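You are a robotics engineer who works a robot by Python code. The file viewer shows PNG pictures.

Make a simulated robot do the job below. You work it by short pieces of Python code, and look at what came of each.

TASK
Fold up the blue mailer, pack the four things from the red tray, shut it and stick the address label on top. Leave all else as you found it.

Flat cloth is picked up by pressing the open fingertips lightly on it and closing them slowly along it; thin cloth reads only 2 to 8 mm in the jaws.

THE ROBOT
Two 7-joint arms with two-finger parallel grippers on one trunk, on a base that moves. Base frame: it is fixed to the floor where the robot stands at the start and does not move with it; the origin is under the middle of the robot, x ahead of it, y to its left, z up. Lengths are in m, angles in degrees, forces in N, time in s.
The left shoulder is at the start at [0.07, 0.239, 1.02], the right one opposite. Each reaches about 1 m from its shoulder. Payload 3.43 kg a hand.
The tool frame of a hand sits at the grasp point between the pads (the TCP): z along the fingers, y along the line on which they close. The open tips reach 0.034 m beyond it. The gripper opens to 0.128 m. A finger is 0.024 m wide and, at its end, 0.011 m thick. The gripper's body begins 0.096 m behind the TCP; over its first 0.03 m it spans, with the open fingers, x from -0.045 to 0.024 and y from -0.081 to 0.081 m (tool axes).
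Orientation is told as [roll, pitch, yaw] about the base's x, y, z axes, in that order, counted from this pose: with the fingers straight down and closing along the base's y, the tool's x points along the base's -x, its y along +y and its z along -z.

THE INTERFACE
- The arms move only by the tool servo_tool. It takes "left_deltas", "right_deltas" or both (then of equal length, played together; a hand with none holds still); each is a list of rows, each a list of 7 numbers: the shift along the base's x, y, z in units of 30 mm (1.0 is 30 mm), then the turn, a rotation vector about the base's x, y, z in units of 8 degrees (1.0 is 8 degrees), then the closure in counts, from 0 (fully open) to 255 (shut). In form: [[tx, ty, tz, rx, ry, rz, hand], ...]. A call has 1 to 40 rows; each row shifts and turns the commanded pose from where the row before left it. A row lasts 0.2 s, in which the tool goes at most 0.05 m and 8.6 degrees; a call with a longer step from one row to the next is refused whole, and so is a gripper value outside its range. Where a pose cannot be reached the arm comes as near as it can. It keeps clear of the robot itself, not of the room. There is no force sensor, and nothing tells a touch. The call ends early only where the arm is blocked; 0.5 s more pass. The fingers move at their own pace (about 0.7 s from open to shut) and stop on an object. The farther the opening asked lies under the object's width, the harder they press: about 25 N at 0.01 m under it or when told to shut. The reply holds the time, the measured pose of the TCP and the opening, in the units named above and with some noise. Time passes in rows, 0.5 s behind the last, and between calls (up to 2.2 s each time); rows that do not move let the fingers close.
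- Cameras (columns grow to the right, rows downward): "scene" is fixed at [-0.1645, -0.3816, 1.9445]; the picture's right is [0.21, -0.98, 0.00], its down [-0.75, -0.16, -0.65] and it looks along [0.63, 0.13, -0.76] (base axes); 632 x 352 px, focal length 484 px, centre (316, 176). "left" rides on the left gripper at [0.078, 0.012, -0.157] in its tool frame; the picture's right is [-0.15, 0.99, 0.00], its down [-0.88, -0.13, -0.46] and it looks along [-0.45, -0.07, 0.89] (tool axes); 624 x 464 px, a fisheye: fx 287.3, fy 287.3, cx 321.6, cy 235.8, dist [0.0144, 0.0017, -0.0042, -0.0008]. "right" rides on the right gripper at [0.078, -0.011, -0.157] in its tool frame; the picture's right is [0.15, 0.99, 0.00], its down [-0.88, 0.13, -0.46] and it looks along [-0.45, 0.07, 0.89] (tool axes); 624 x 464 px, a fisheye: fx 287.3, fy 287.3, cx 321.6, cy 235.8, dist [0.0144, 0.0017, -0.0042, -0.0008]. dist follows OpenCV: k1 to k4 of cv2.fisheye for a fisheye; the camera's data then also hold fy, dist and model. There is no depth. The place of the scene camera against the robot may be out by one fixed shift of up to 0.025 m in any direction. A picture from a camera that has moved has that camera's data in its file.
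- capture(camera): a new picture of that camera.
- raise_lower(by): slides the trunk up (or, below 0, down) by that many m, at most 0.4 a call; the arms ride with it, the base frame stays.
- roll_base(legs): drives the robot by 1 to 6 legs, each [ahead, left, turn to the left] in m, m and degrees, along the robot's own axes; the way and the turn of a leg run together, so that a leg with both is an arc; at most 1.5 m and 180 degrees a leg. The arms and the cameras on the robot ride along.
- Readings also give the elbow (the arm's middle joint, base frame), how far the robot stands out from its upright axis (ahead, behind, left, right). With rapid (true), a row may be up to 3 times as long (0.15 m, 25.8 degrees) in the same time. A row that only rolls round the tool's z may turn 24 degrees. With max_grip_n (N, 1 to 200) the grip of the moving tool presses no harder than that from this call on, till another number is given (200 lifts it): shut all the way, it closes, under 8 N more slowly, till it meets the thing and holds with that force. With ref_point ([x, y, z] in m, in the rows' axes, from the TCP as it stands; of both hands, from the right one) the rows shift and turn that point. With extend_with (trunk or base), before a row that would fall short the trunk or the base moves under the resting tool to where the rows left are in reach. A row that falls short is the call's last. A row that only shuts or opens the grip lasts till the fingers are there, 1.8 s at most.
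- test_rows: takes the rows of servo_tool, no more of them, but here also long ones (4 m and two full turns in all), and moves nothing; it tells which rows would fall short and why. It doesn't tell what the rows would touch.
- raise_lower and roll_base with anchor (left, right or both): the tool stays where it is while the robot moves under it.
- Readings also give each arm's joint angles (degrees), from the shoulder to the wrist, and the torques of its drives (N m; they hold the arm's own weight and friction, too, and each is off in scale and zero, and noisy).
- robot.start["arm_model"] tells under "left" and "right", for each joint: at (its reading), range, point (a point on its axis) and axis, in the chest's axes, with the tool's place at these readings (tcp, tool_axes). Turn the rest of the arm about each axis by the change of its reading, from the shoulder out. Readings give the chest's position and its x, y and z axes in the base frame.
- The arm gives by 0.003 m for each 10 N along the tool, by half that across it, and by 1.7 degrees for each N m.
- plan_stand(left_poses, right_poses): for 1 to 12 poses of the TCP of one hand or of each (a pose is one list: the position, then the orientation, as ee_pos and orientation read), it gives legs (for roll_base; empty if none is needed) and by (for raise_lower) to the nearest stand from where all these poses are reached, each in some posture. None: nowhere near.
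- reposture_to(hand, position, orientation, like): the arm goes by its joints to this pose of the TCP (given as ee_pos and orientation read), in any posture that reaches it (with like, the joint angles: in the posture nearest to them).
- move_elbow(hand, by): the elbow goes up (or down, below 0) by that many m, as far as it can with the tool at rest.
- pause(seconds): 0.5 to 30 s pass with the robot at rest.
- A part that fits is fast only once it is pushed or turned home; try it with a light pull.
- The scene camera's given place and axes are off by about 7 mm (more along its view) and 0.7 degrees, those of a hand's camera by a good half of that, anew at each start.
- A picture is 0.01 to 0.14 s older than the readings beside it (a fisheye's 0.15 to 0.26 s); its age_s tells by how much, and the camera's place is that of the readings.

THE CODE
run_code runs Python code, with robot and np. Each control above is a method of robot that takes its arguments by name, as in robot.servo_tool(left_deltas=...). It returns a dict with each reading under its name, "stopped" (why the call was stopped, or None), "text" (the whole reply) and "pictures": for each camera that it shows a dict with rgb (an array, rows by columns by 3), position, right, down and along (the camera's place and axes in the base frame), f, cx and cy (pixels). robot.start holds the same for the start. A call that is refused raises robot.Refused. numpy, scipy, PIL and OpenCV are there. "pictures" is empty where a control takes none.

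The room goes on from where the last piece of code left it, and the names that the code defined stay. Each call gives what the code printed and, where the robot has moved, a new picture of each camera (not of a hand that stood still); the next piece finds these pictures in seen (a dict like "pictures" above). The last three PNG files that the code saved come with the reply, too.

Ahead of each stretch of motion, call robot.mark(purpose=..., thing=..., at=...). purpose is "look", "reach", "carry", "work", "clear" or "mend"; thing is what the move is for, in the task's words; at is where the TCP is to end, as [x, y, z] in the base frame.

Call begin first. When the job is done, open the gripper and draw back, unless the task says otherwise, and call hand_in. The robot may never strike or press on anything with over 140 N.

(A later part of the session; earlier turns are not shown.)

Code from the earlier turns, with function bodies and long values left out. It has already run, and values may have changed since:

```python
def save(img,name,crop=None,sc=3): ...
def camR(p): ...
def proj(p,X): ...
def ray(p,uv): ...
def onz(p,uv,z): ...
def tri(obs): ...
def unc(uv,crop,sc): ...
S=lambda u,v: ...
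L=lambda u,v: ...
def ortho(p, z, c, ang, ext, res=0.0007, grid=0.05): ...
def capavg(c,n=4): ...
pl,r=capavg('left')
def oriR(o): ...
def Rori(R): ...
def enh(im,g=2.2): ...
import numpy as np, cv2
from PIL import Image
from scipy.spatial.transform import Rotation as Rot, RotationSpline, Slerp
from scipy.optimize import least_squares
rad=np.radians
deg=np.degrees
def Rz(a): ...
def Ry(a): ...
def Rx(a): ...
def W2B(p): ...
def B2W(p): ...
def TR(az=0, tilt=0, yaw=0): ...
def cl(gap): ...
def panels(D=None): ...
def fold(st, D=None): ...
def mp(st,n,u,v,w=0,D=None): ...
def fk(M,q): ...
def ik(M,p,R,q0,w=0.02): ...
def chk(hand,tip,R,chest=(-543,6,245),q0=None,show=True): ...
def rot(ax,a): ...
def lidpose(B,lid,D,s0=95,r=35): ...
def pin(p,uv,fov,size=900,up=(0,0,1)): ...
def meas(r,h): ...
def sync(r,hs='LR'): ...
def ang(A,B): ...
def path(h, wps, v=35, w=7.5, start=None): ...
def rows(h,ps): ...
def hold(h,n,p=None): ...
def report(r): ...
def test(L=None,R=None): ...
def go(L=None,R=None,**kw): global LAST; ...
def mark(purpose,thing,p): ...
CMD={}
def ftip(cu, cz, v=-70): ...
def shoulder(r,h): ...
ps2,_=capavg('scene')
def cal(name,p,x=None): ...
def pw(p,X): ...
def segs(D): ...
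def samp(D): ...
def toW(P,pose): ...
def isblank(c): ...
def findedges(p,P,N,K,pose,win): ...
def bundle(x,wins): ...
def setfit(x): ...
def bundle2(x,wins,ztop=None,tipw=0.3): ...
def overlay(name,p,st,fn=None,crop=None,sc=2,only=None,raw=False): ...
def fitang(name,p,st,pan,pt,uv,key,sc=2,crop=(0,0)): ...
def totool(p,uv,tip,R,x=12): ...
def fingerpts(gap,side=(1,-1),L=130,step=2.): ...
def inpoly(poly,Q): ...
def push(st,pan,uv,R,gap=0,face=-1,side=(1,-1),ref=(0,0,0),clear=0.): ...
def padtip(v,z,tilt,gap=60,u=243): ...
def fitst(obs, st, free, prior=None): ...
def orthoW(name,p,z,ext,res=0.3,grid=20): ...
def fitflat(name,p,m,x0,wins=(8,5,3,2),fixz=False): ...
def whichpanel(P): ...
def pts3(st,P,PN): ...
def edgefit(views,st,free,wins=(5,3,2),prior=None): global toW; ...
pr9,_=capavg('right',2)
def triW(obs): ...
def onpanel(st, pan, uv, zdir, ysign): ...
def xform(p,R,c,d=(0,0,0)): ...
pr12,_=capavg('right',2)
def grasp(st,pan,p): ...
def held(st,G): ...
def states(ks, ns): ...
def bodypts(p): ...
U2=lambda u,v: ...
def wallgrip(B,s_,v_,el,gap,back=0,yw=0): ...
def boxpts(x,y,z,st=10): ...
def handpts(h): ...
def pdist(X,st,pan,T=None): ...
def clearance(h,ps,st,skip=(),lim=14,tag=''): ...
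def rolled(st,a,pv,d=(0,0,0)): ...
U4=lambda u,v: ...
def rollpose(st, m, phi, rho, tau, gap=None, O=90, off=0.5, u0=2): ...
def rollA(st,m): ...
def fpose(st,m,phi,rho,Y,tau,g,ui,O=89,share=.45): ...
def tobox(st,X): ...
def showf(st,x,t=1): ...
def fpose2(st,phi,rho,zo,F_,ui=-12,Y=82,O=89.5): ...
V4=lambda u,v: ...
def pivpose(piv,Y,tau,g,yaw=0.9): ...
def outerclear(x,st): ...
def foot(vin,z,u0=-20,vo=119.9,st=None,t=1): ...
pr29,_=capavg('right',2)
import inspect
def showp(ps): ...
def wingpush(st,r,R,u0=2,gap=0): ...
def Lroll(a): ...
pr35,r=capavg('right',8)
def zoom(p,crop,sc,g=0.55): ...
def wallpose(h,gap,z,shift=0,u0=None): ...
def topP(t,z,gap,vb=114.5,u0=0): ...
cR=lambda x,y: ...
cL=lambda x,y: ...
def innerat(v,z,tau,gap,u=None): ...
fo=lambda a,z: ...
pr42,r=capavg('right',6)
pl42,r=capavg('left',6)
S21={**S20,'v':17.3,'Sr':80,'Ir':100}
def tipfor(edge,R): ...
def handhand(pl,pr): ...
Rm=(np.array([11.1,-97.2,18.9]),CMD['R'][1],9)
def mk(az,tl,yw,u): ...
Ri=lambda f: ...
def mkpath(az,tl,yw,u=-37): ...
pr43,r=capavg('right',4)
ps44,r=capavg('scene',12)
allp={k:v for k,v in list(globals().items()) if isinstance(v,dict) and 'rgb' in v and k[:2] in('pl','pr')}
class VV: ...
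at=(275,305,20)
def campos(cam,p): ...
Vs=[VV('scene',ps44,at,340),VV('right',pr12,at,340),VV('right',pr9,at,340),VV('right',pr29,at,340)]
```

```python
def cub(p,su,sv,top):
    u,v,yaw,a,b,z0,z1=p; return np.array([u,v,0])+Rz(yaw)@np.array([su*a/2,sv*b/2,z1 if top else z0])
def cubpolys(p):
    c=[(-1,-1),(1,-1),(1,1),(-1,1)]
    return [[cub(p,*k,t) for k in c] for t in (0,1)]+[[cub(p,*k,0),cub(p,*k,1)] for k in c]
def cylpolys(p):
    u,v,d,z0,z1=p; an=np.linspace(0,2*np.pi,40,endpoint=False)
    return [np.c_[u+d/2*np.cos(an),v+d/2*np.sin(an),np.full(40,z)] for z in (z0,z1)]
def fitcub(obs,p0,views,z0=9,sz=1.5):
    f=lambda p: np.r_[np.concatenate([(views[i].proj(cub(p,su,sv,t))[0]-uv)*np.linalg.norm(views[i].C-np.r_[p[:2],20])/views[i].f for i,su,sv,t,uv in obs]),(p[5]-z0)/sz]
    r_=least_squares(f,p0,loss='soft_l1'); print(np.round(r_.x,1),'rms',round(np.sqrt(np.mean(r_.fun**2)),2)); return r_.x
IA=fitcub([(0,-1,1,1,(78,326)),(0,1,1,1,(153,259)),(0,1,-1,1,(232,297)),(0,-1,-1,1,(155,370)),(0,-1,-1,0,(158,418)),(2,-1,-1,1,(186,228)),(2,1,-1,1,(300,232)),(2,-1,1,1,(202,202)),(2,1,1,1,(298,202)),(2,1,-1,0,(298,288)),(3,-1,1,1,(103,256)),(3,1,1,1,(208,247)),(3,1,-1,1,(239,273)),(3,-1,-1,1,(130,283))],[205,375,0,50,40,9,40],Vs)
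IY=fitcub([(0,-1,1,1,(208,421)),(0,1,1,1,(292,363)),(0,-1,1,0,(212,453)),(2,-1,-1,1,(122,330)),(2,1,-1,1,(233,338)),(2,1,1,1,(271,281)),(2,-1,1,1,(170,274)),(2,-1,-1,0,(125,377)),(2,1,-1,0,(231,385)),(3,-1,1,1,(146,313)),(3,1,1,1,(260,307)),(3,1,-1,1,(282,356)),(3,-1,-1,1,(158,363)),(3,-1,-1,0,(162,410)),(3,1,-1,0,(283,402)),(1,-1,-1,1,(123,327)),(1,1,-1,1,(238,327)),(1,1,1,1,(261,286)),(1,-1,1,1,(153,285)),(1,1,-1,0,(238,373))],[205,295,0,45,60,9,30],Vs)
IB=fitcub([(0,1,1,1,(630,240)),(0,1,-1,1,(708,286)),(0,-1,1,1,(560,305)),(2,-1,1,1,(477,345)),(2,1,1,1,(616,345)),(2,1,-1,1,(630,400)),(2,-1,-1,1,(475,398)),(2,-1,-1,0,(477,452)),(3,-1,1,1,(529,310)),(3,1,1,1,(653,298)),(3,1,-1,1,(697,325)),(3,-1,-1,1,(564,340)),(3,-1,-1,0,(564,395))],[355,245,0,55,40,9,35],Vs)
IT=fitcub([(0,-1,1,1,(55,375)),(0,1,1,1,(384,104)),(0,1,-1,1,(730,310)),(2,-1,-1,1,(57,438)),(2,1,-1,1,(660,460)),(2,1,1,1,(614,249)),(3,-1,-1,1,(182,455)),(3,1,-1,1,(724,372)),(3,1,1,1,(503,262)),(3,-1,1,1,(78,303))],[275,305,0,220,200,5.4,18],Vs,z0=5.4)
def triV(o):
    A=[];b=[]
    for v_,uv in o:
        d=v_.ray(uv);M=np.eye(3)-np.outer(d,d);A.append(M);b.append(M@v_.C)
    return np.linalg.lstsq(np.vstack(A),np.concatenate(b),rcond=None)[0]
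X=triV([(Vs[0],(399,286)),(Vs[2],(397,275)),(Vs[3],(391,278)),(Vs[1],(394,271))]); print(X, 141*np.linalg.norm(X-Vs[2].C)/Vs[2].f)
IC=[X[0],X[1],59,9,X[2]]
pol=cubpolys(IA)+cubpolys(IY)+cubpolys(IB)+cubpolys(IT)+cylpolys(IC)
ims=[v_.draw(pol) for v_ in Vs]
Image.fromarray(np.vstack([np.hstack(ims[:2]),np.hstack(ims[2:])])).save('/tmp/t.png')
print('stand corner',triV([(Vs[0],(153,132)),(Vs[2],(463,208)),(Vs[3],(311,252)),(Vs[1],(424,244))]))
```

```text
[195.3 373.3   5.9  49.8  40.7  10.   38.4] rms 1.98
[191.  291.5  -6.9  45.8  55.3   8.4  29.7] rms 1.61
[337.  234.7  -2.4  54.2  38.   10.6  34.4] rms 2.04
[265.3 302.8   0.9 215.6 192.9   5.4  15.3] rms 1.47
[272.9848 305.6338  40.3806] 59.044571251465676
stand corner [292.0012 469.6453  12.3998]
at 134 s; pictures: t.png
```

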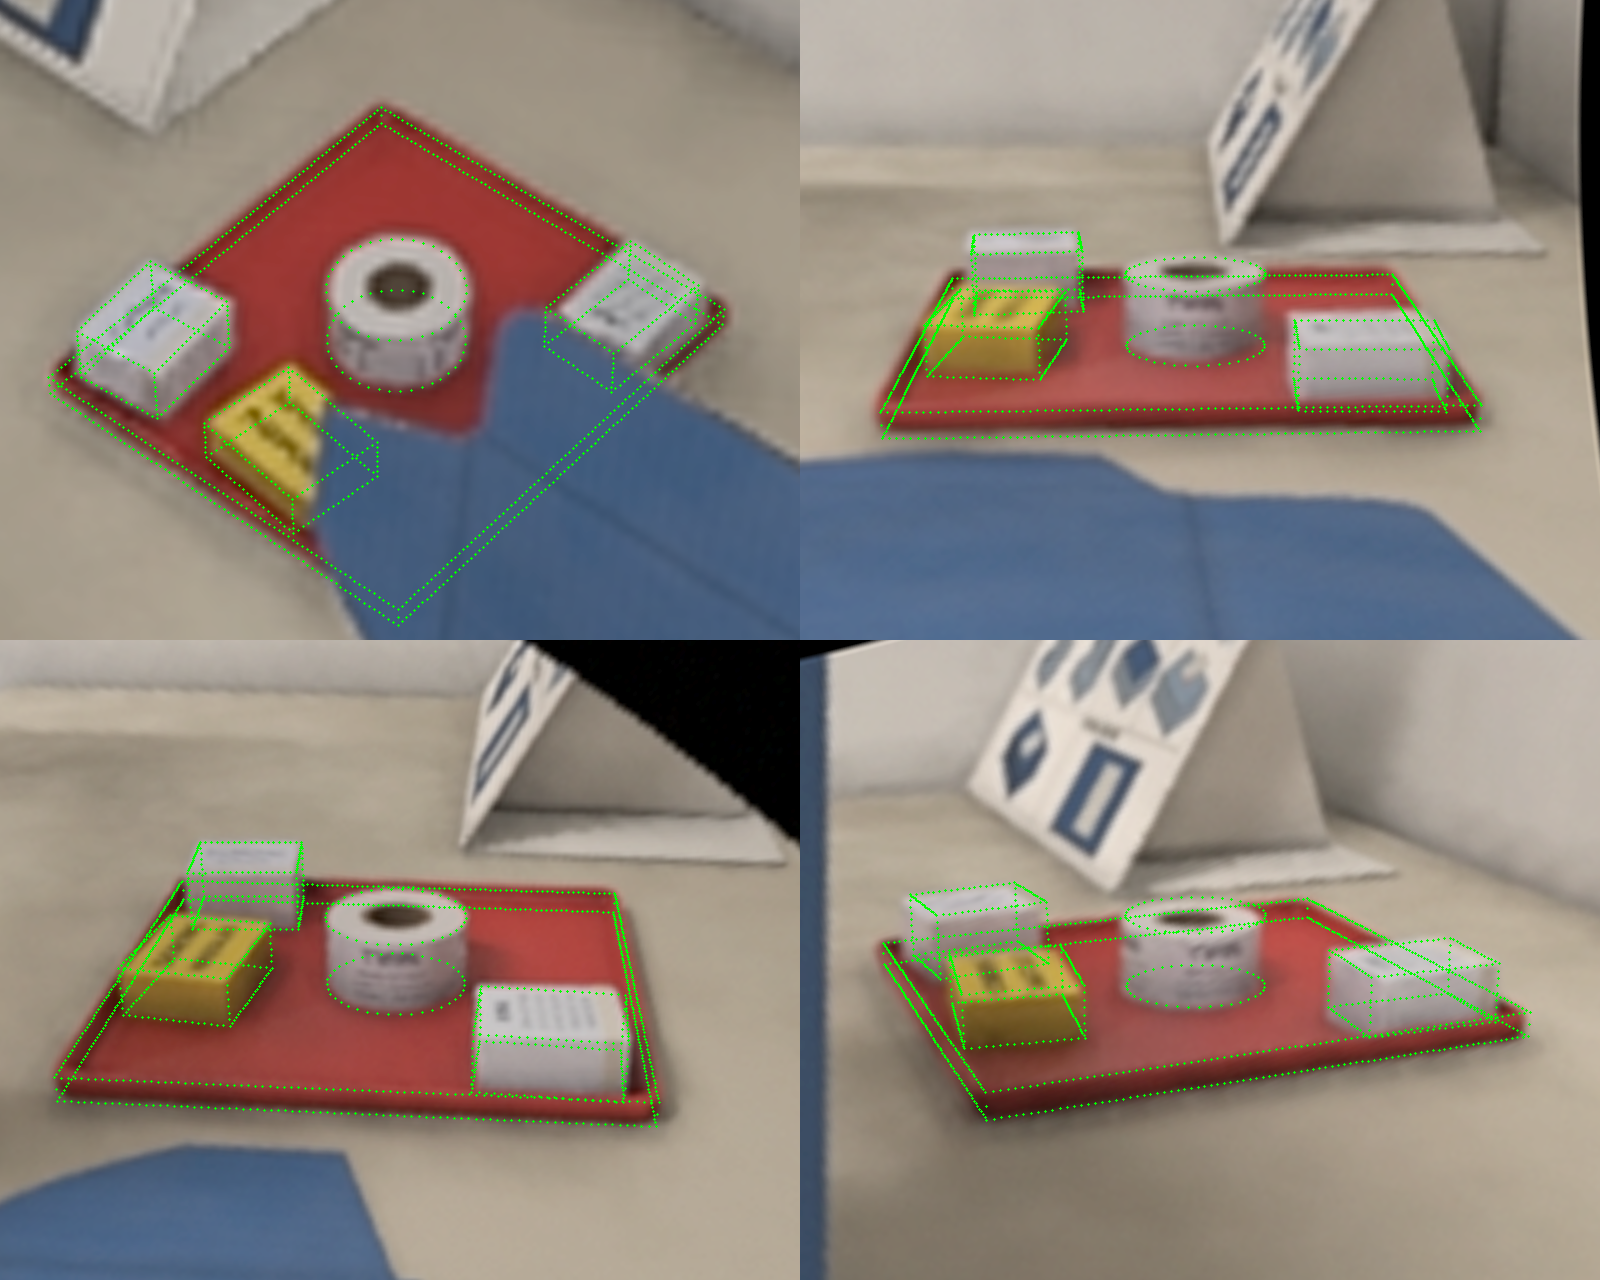

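```python
c0=CMD['L']; RT=lambda yw,tl=20: Rz(yw)@TR(0,tl,0)
sl=Slerp([0,1],Rot.from_matrix([c0[1],RT(4,16)])); Ri=lambda f: sl(f).as_matrix()
pX=path('L',[(c0[0]+[-1,4,22],Ri(0),0,1.3),((-40,-62,116),Ri(.06),0,1.6),((-36,30,124),Ri(.45),15,3.2),((-15,160,122),Ri(.95),45,4)],w=8.3)
print(len(pX)); test(pX,None); clearance('L',pX,S21,skip=('Sr','Ir','Fr','Or'),lim=25); print(handhand(pX,[Rm]*len(pX)))
mark('reach','white box from the red tray',pX[-1])
r=go(pX,None,max_grip_n=200)
pl45,r=capavg('left',6)
overlay('left',pl45,S21,'/tmp/l.png',sc=2,raw=True)
v_=VV('left',pl45,(3,-93,35),220,size=(1100,800),g=.55); Image.fromarray(v_.im).save('/tmp/z.png')
```

```text
11
11 rows: every row is in reach
 {('body', 'F'): (22, 0)}
[21, 22, 25, 20, 17, 25, 46, 68, 91, 99, 109]
t 136.6 stopped None
L tip [-15.4 158.8 122.1] err [-0.4 -1.2  0.1] rot err [-0.3 -0.1 -0.3] gap 44.9 q [  89   40 -104  129 -116   78  -81] tq [23.7, -1.87, 9.57, -0.52, -0.57, -0.01, -0.06]
R tip [ 11.8 -98.5  15.9] err [0.  0.1 2.4] rot err [ 0.  -0.2  0.2] gap 9.2 q [  62   29  -79  104 -115   93 -108] tq [26.6, 1.43, 6.92, 4.67, 0.42, -0.69, 0.02]
at 137 s; pictures: scene, left, l.png, z.png
```

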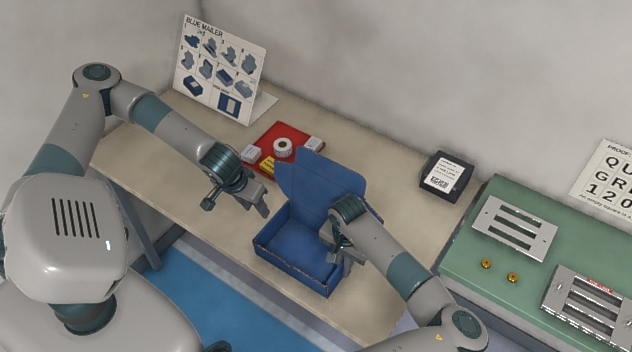

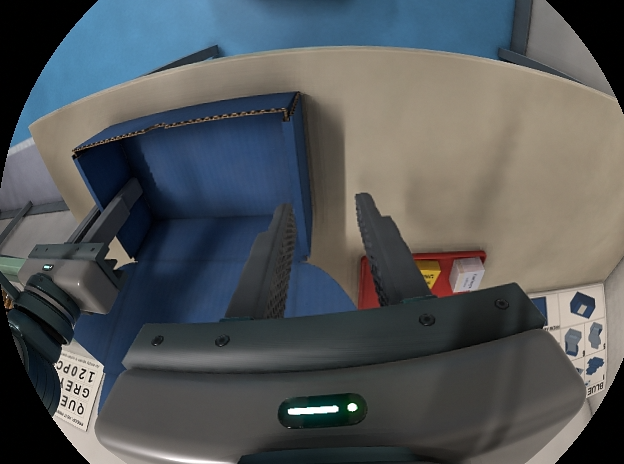

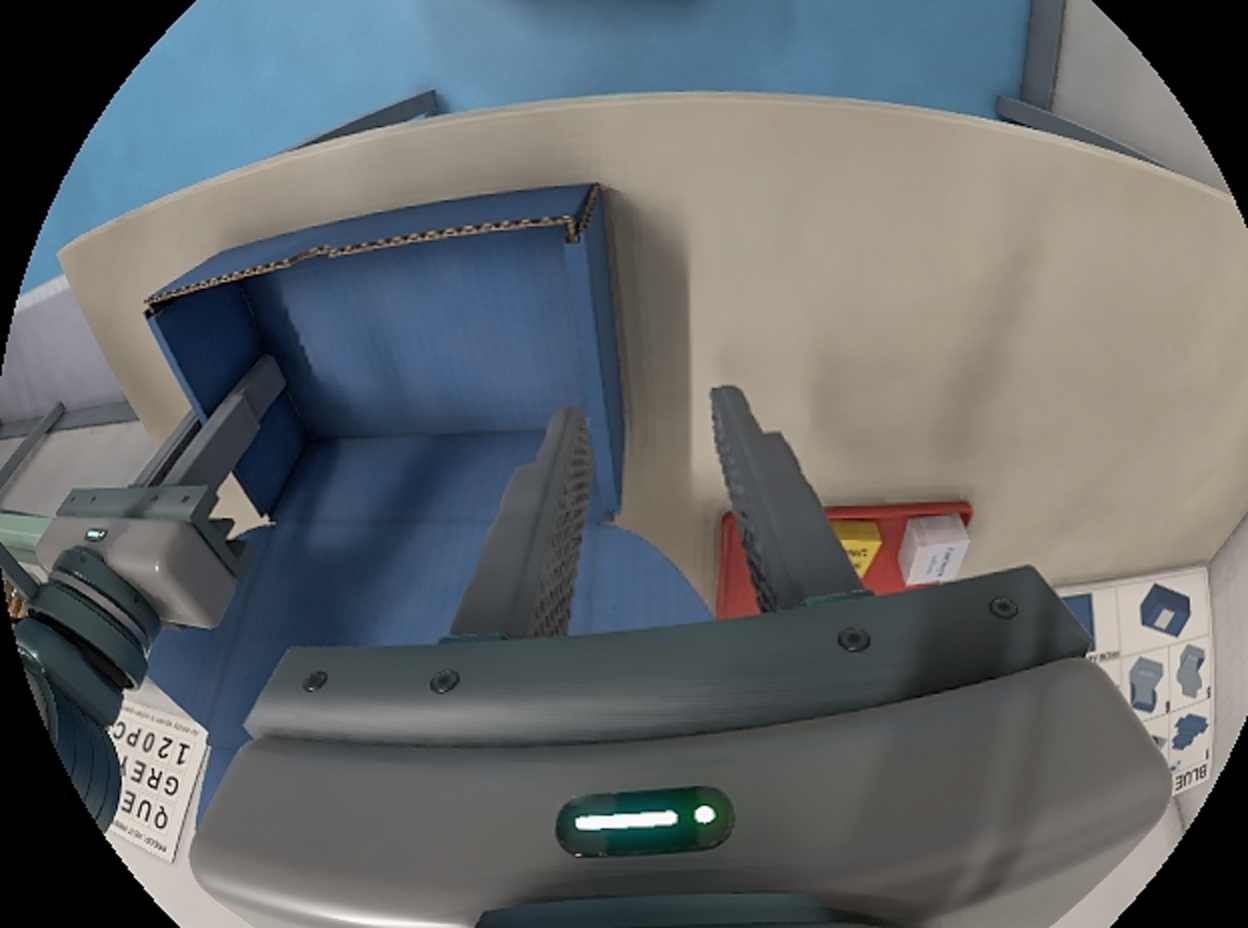

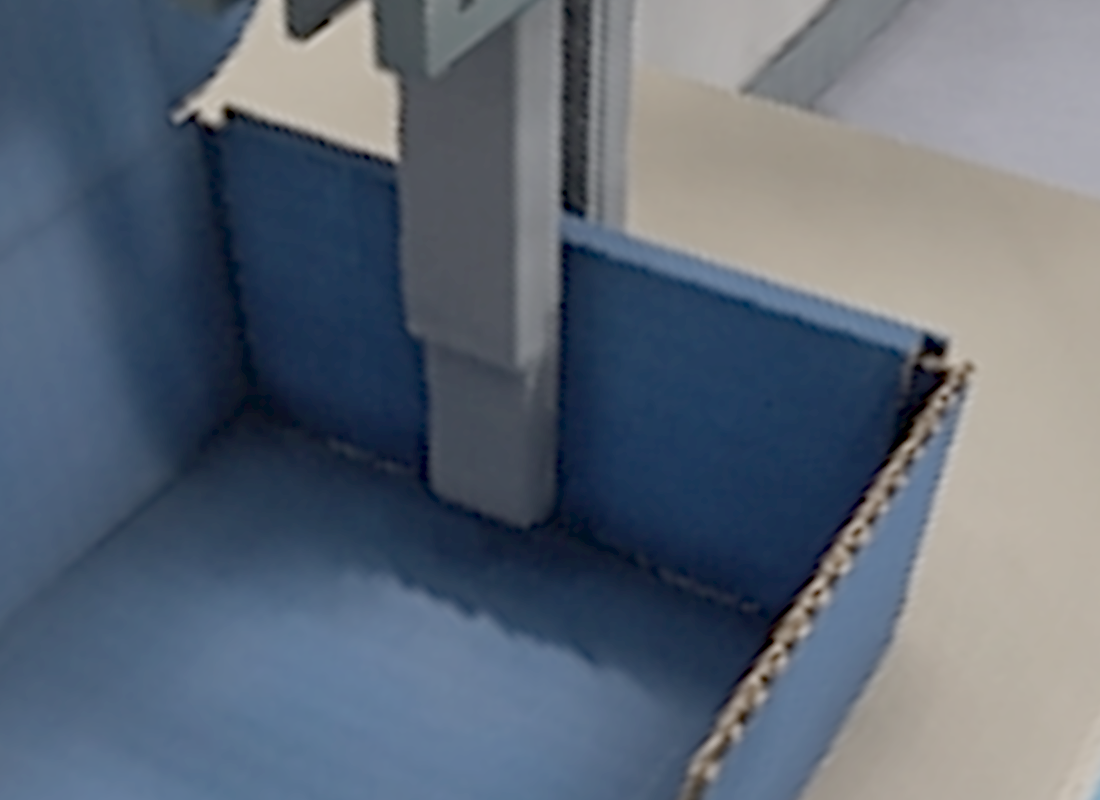

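```python
pr45,r=capavg('right',8); pl45,r=capavg('left',8)
def planeview(cam,p,v0,sc=6,g=.6,ur=(-90,95),zr=(-5,100)):
    q=cal(cam,p); uu,zz=np.meshgrid(np.arange(ur[0],ur[1],1/sc),np.arange(zr[1],zr[0],-1/sc))
    m=pw(q,np.stack([uu,np.full_like(uu,v0),zz],-1).reshape(-1,3)).reshape(uu.shape+(2,)).astype(np.float32)
    im=cv2.remap(p['rgb'],m[...,0],m[...,1],cv2.INTER_CUBIC); C=campos(cam,p)
    return np.ascontiguousarray((255*(im/255.)**g).astype(np.uint8)),im,C
ims=[]
for nm,cam,p,v0 in [('R now','left',pl45,16-110),('R before press','left',pl42,17.3-110),('L now','right',pr45,16+110),('L pinched','right',pr35,12.3+110),('L pressed','right',pr42,17.3+110),('L free','right',pr43,17.3+110)]:
    a,raw,C=planeview(cam,p,v0,sc=5); el=deg(np.arctan2(C[2]-83,abs(C[1]-v0))); el2=deg(np.arctan2(C[2]-8,abs(C[1]-v0)))
    cv2.putText(a,f'{nm} el {el:.0f}/{el2:.0f}',(10,25),0,.8,(255,255,0),2); ims.append(a)
Image.fromarray(np.vstack([np.hstack(ims[:2]),np.hstack(ims[2:4]),np.hstack(ims[4:])])).save('/tmp/z.png')
```

```text
at 137 s; pictures: z.png
```

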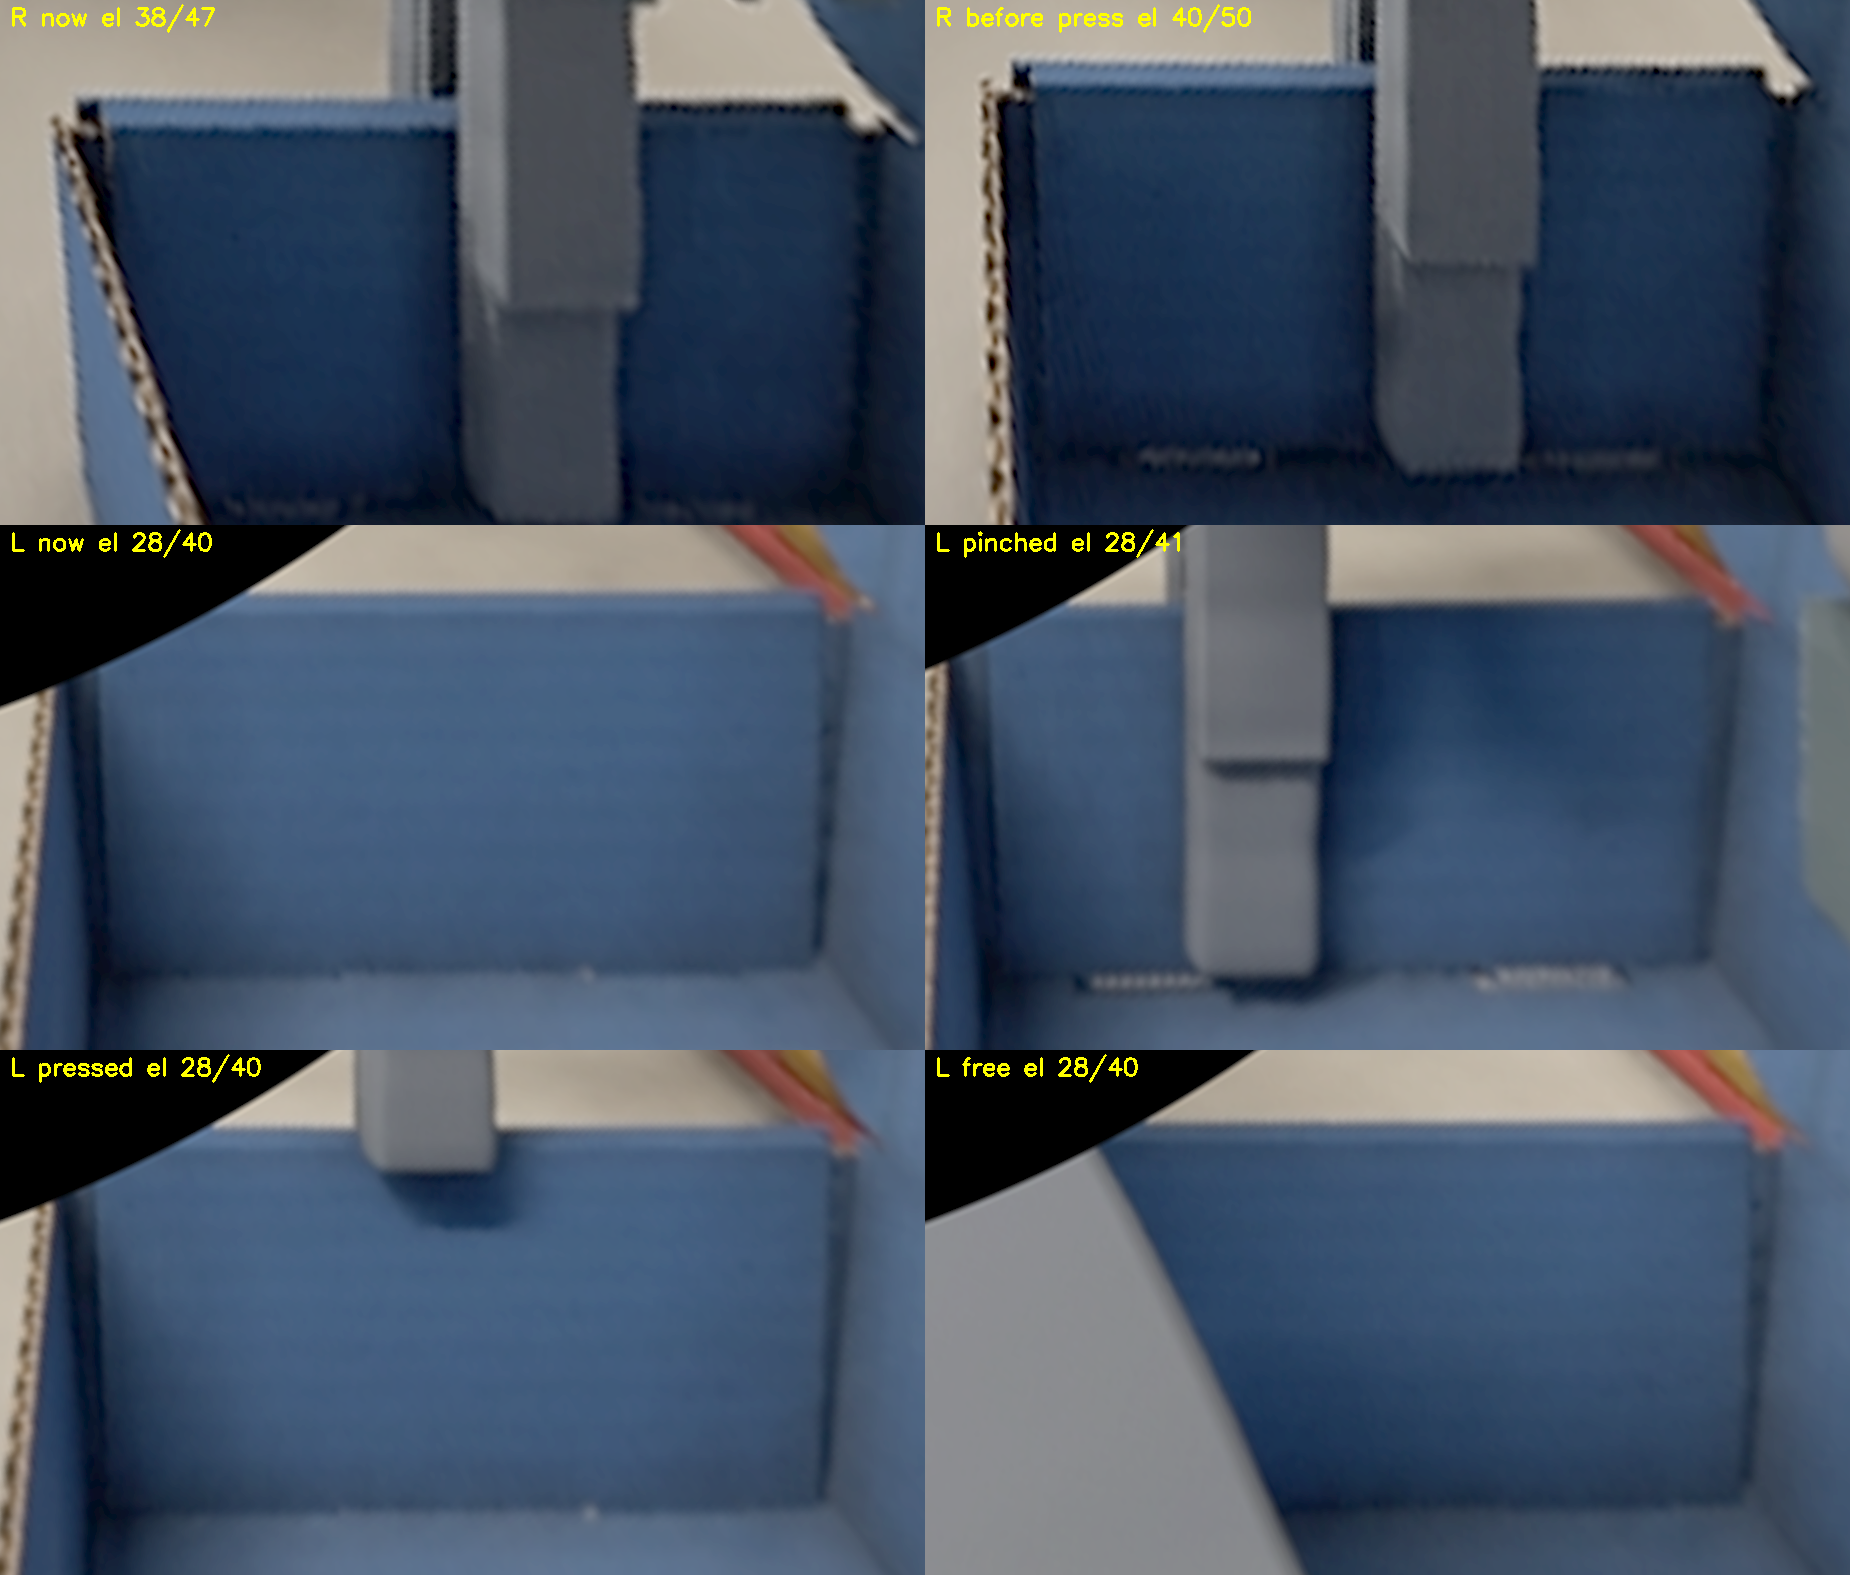

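```python
c0=CMD['R']
pr_=path('R',[(c0[0]+[0,0,4],c0[1],32,2)])
mark('clear','blue mailer: right side wall',pr_[-1])
r=go(None,pr_,max_grip_n=200)
pl46,r=capavg('left',10); pr46,r=capavg('right',3)
a,_,_=planeview('left',pl45,16-110,sc=5,zr=(-20,100)); b,_,_=planeview('left',pl46,16-110,sc=5,zr=(-20,100))
Image.fromarray(np.hstack([a,b])).save('/tmp/z.png')
```

```text
t 138.1 stopped None
L tip [-14.9 158.8 122.4] err [ 0.1 -1.2  0.4] rot err [-0.2 -0.2 -0.2] gap 44.9 q [  89   40 -104  129 -116   78  -81] tq [22.88, -1.48, 9.62, -0.24, -0.66, -0.09, -0.07]
R tip [ 10.2 -98.7  19.2] err [-1.6 -0.2  1.7] rot err [ 0.  -0.1  0.2] gap 32.5 q [  62   29  -79  105 -115   93 -108] tq [30.93, 3.02, 9.67, 3.95, 0.45, -0.1, -0.14]
at 138 s; pictures: scene, right, z.png
```

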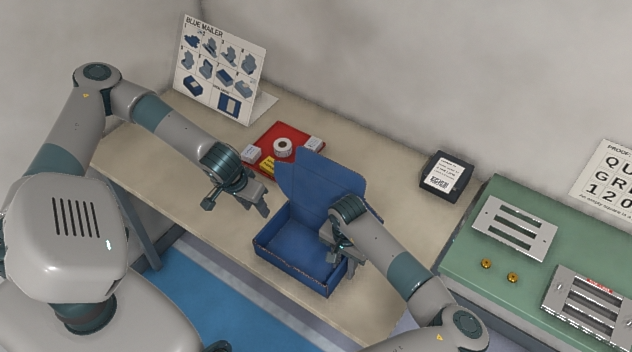

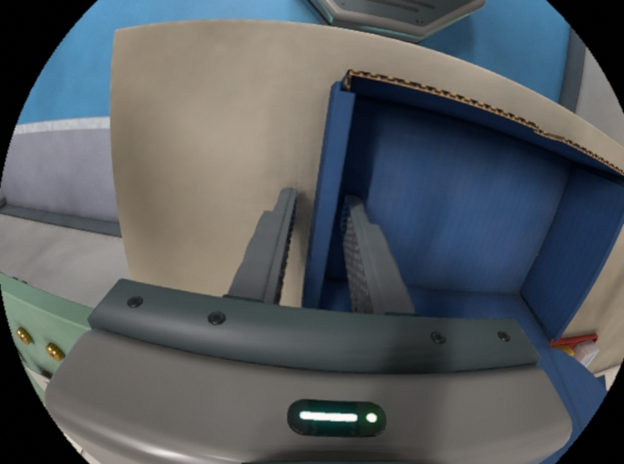

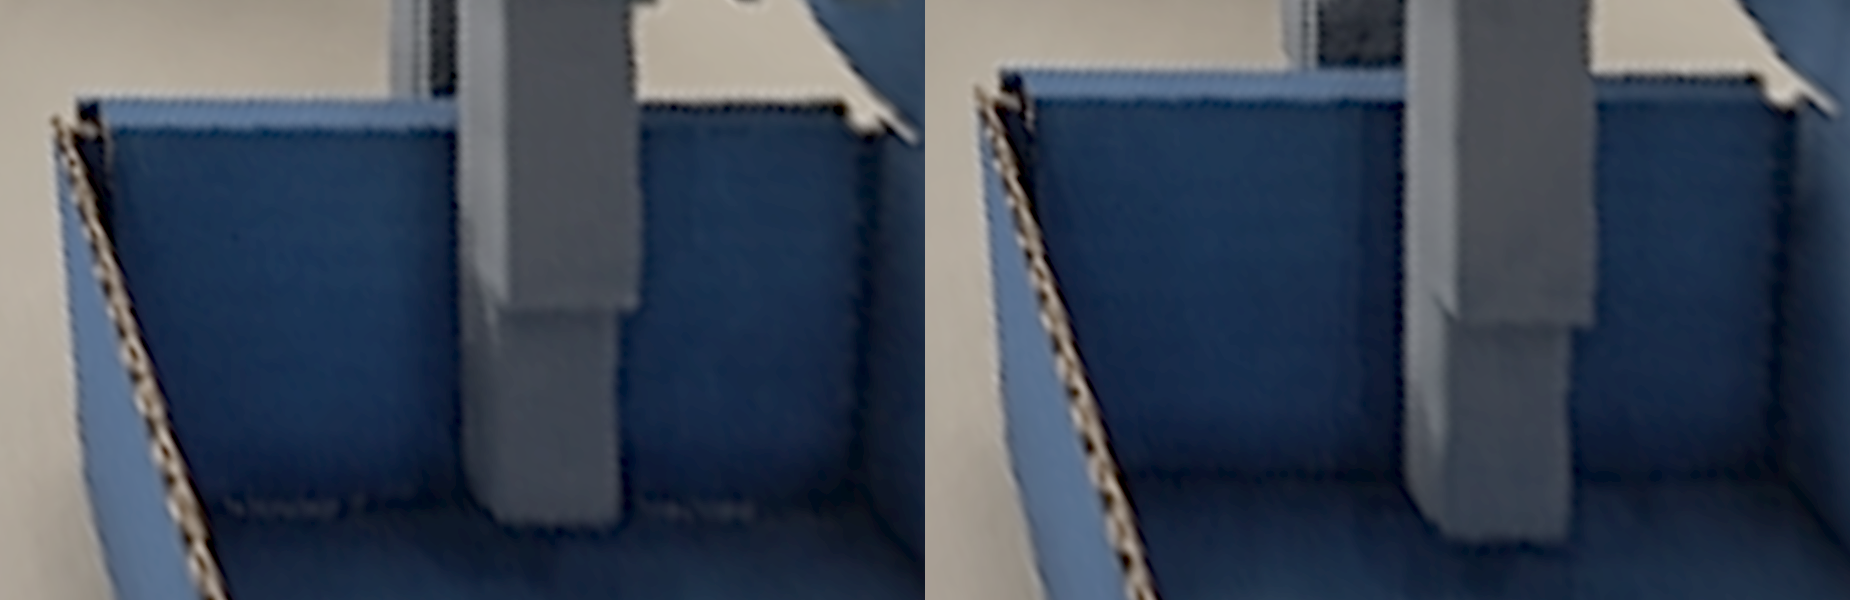

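```python
ps46,r=capavg('scene',6)
S22={**S21,'v':16.5,'Sr':82,'Ir':98,'Sl':84,'Il':96,'F':86,'B':87}
def flappose(st,m,s,d,gam,gap,back=0):
    # fingers lie in the dust flap's plane, gam degrees off the lid's direction; camera on the lid's side
    t=1 if m=='l' else -1; Rp,tp=fold(st)[1]['D'+m]
    z=Rp@np.array([-np.cos(rad(gam)),-t*np.sin(rad(gam)),0]); x=Rp@np.array([np.sin(rad(gam)),-t*np.cos(rad(gam)),0]); y=np.cross(z,x)
    return (Rp@np.array([149.1+s,t*(106.8+d),0])+tp-z*back,np.c_[x,y,z],gap)
wR=flappose({**S22,'Dr':3},'r',95,33,35,30,back=62); print(np.round(wR[0],1)); print(np.round(wR[1],2))
c0=CMD['R']; sl=Slerp([0,1],Rot.from_matrix([c0[1],wR[1]])); Ri=lambda f: sl(f).as_matrix()
pr_=path('R',[(c0[0]+[0,0,30],Ri(0),32,1),(c0[0]+[-2,-1,78],Ri(0),32,1.5),((10,-130,150),Ri(.2),32,2.5),((40,-180,215),Ri(.65),30,5),wR+(4,)],w=8.3)
def grasppose(it,z,gap,back=0,tl=20,du=0):
    R=RT(it[2] if len(it)==7 else 0,tl); return (np.array([it[0]+du,it[1],z])-R[:,2]*back,R,gap)
IA[2]=3
gA=grasppose(IA,23,62,back=62)
pl_=path('L',[((20,265,122),RT(3,19),55,3.2),((110,345,105),RT(3,20),62,3.5),gA+(2.5,)])
n=max(len(pl_),len(pr_)); print(len(pl_),len(pr_)); pl_+=hold('L',n-len(pl_),pl_[-1]); pr_+=hold('R',n-len(pr_),pr_[-1])
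test(pl_,pr_); clearance('R',pr_,S22,lim=25); clearance('L',pl_,S22,lim=30)
overlay('scene',ps46,S22,'/tmp/s.png',crop=(220,110,470,322),sc=5)
```

```text
[  96.  -158.3  224.9]
[[ 0.1   0.99 -0.06]
 [ 0.82 -0.05  0.57]
 [ 0.57 -0.1  -0.82]]
10 15
15 rows: every row is in reach
 {('fing', 'Fr'): (15, 1), ('fing', 'Br'): (14, 1), ('fing', 'Or'): (11, 0), ('fing', 'Sr'): (10, 1), ('fing', 'Ir'): (10, 1), ('body', 'T'): (11, 5), ('fing', 'Dr'): (23, 14)}
 {}
at 138 s; pictures: scene, s.png
```

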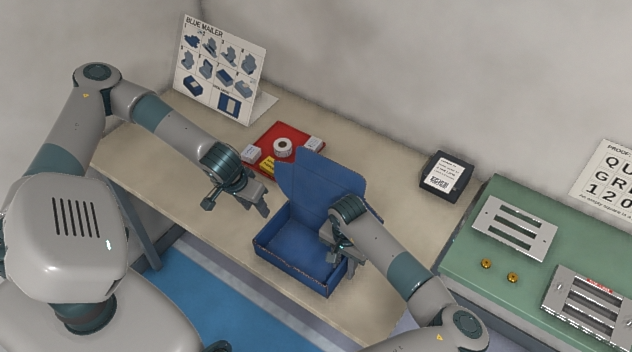

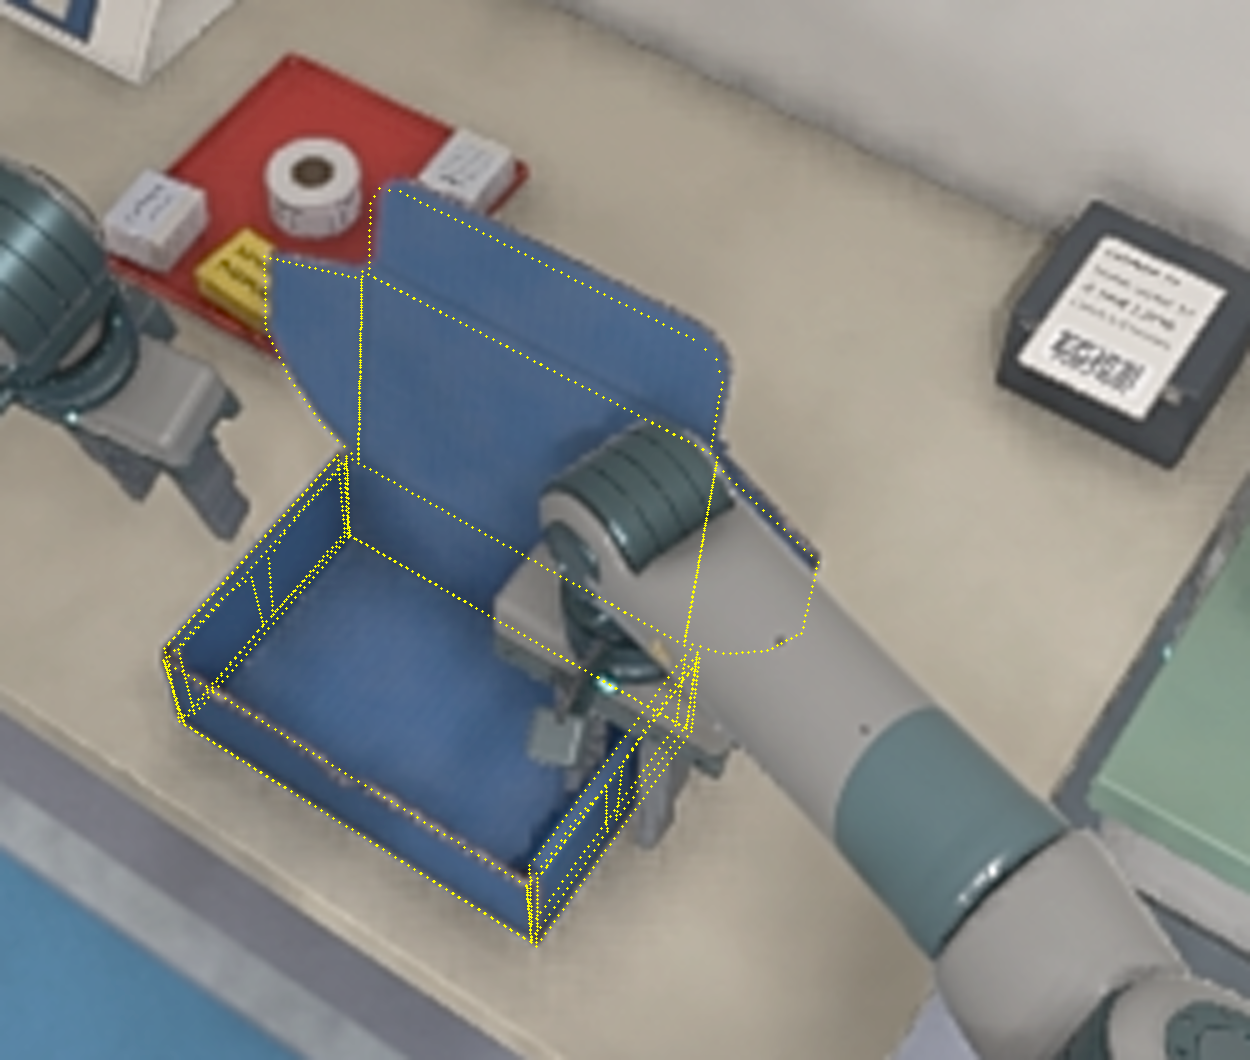

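```python
S22['lid']=-5
wR=flappose({**S22,'Dr':3},'r',95,33,35,30,back=62)
sl=Slerp([0,1],Rot.from_matrix([c0[1],wR[1]])); Ri=lambda f: sl(f).as_matrix()
pr_=path('R',[(c0[0]+[-1,0,30],Ri(0),32,1),(c0[0]+[-5,-1,80],Ri(0),32,1.5),((0,-138,150),Ri(.17),32,2.4),((35,-182,215),Ri(.63),30,5),wR+(4,)],w=8.3)
pl_=path('L',[((20,265,122),RT(3,19),55,4),((110,345,105),RT(3,20),62,4.5),gA+(4,)])
n=max(len(pl_),len(pr_)); pl_+=hold('L',n-len(pl_),pl_[-1]); pr_+=hold('R',n-len(pr_),pr_[-1])
clearance('R',pr_,S22,lim=25)
mark('reach','white box from the red tray',pl_[-1])
r=go(pl_,pr_)
pl47,r=capavg('left',4); pr47,r=capavg('right',4)
def drawW(cam,p,polys,fn=None,crop=None,sc=2,g=.75):
    q=cal(cam,p); im=p['rgb']; crop=crop or (0,0,im.shape[1],im.shape[0])
    im=np.ascontiguousarray(zoom(p,crop,sc,g))
    for P_ in polys:
        P_=np.array(P_,float)
        for i in range(len(P_)):
            a,b=P_[i],P_[(i+1)%len(P_)]
            for x in (pw(q,np.linspace(a,b,max(2,int(np.linalg.norm(a-b)/3))))-crop[:2]+.5)*sc-.5: cv2.circle(im,(int(round(x[0])),int(round(x[1]))),1,(0,255,0),-1)
    if fn: Image.fromarray(im).save(fn)
    return im
pol=cubpolys(IA)+cubpolys(IY)+cubpolys(IB)+cubpolys(IT)+cylpolys(IC)
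drawW('left',pl47,pol,'/tmp/l.png',crop=(120,120,460,360),sc=4)
overlay('right',pr47,S22,'/tmp/r.png',sc=2)
```

```text
{('fing', 'Fr'): (14, 1), ('fing', 'Br'): (14, 1), ('fing', 'Or'): (11, 0), ('fing', 'Sr'): (11, 1), ('fing', 'Ir'): (10, 1), ('fing', 'Dr'): (23, 13)}
t 141.9 stopped None
L tip [172.5 371.5  84.2] err [-1.7 -0.7  2.9] rot err [-0.3 -0.  -0. ] gap 62.1 q [  88   51 -107   93 -109   58 -127] tq [25.29, -1.4, 10.9, -1.95, -0.59, -0.32, -0.08]
R tip [ 101.5 -159.7  225.3] err [ 0.4 -1.4  0.9] rot err [-0.  -0.1 -0.1] gap 31.1 q [ 70  43 -60  89 -76  85 -42] tq [31.29, 5.62, 9.77, 3.0, 0.83, -0.79, 0.02]
at 142 s; pictures: scene, right, left, l.png, r.png
```

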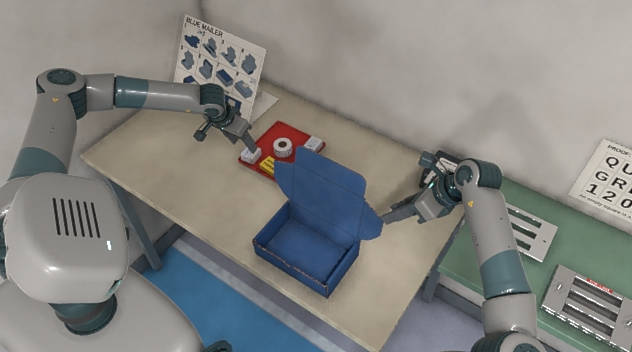

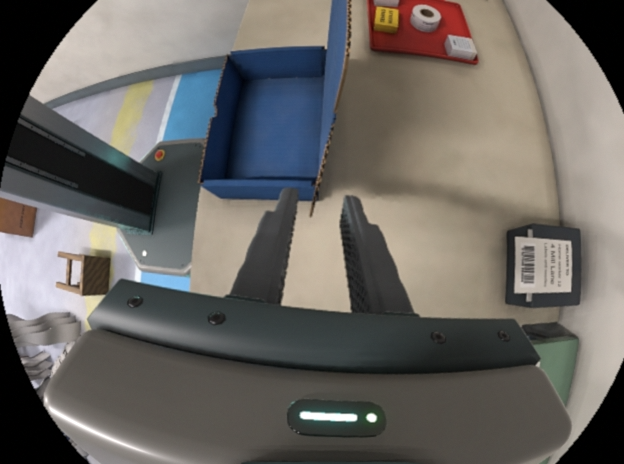

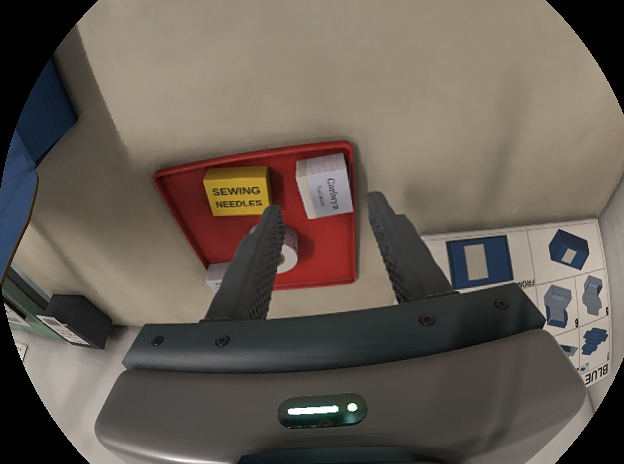

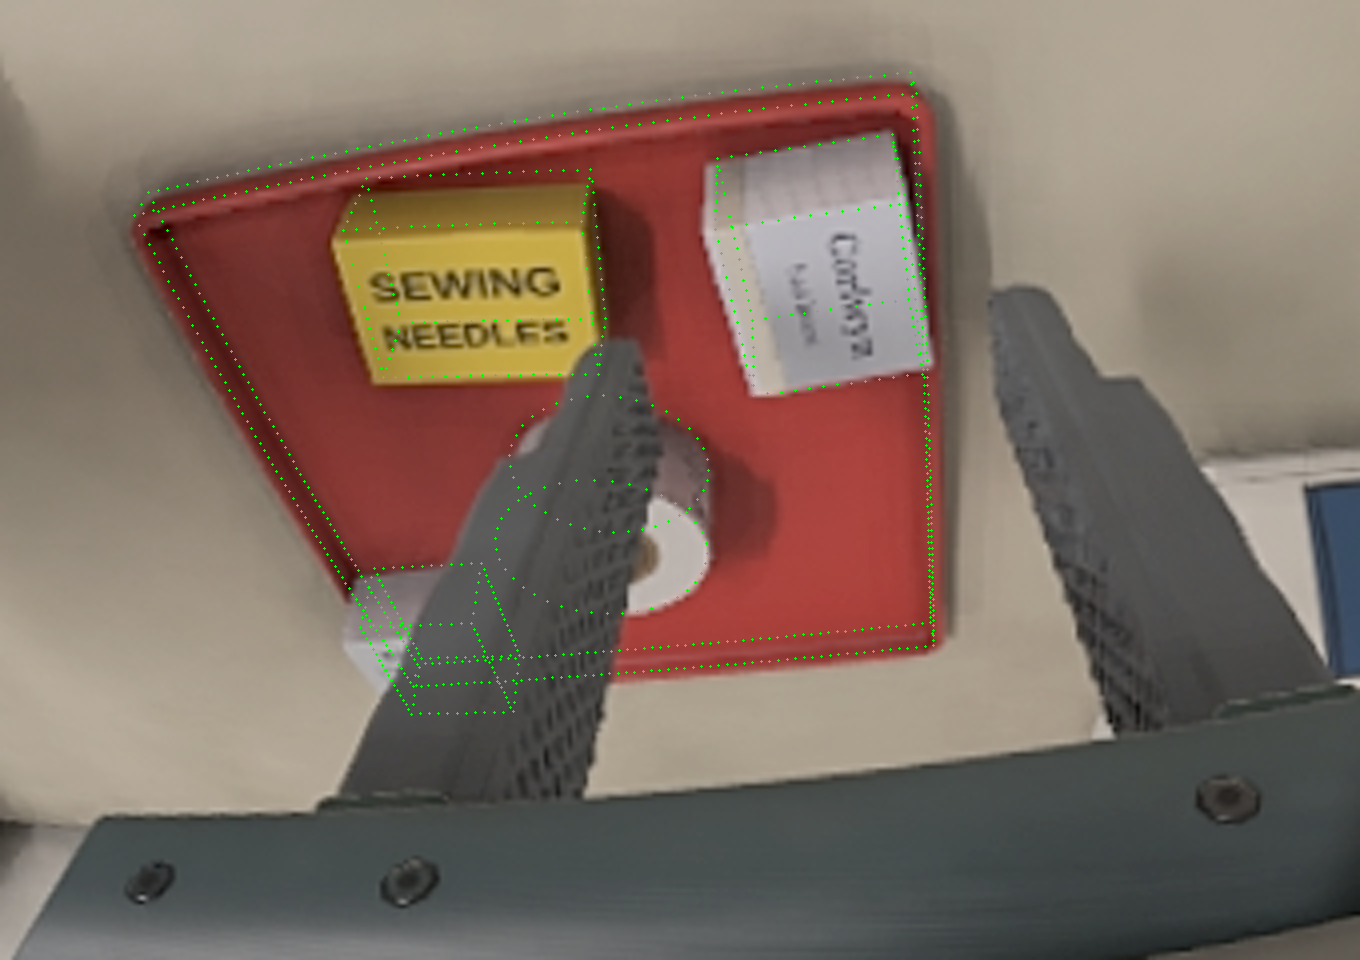

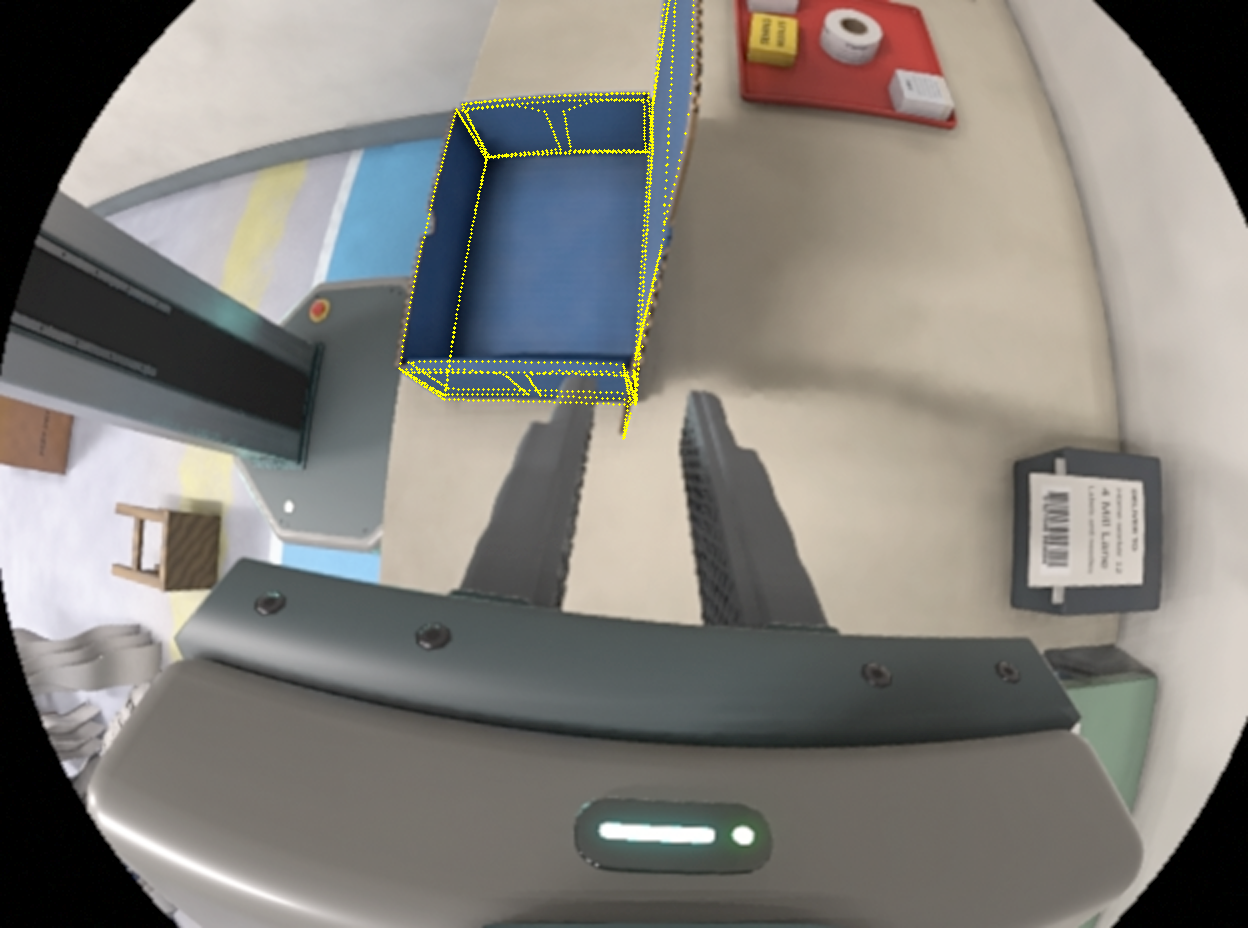

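```python
class RAW:
    def __init__(s,cam,p,crop,sc): s.q=cal(cam,p); s.C=campos(cam,p); s.crop=np.array(crop[:2]); s.sc=sc; s.f=(287 if cam!='scene' else 484)*sc*2.5
    def proj(s,X): return (pw(s.q,np.atleast_2d(X))-s.crop+.5)*s.sc-.5
vL=RAW('left',pl47,(120,120),4); vL.f/=6; VV2=Vs+[vL]
IA=fitcub([(4,-1,-1,1,(706,228)),(4,-1,1,1,(903,200)),(4,1,1,1,(932,365)),(4,1,-1,1,(752,396)),(4,-1,-1,0,(707,165)),(4,-1,1,0,(893,130)),(0,-1,1,1,(78,326)),(0,1,1,1,(153,259)),(0,1,-1,1,(232,297)),(0,-1,-1,1,(155,370)),(2,-1,-1,1,(186,228)),(2,1,-1,1,(300,232))],IA,VV2)
IY=fitcub([(4,-1,-1,1,(335,243)),(4,-1,1,1,(594,226)),(4,1,-1,1,(374,384)),(4,-1,1,0,(592,185)),(4,-1,-1,0,(355,196)),(0,-1,1,1,(208,421)),(0,1,1,1,(292,363)),(2,-1,-1,1,(122,330)),(2,1,-1,1,(233,338)),(2,1,1,1,(271,281)),(2,-1,1,1,(170,274))],IY,VV2)
v_=VV('left',pl47,(320,600,90),400,size=(1300,1000),g=.9); Image.fromarray(v_.im).save('/tmp/z.png')
```

```text
[195.3 373.3   5.5  49.6  43.1  10.   38.3] rms 1.53
[193.1 290.5  -6.   45.   58.8  11.5  30.1] rms 1.57
at 142 s; pictures: z.png
```

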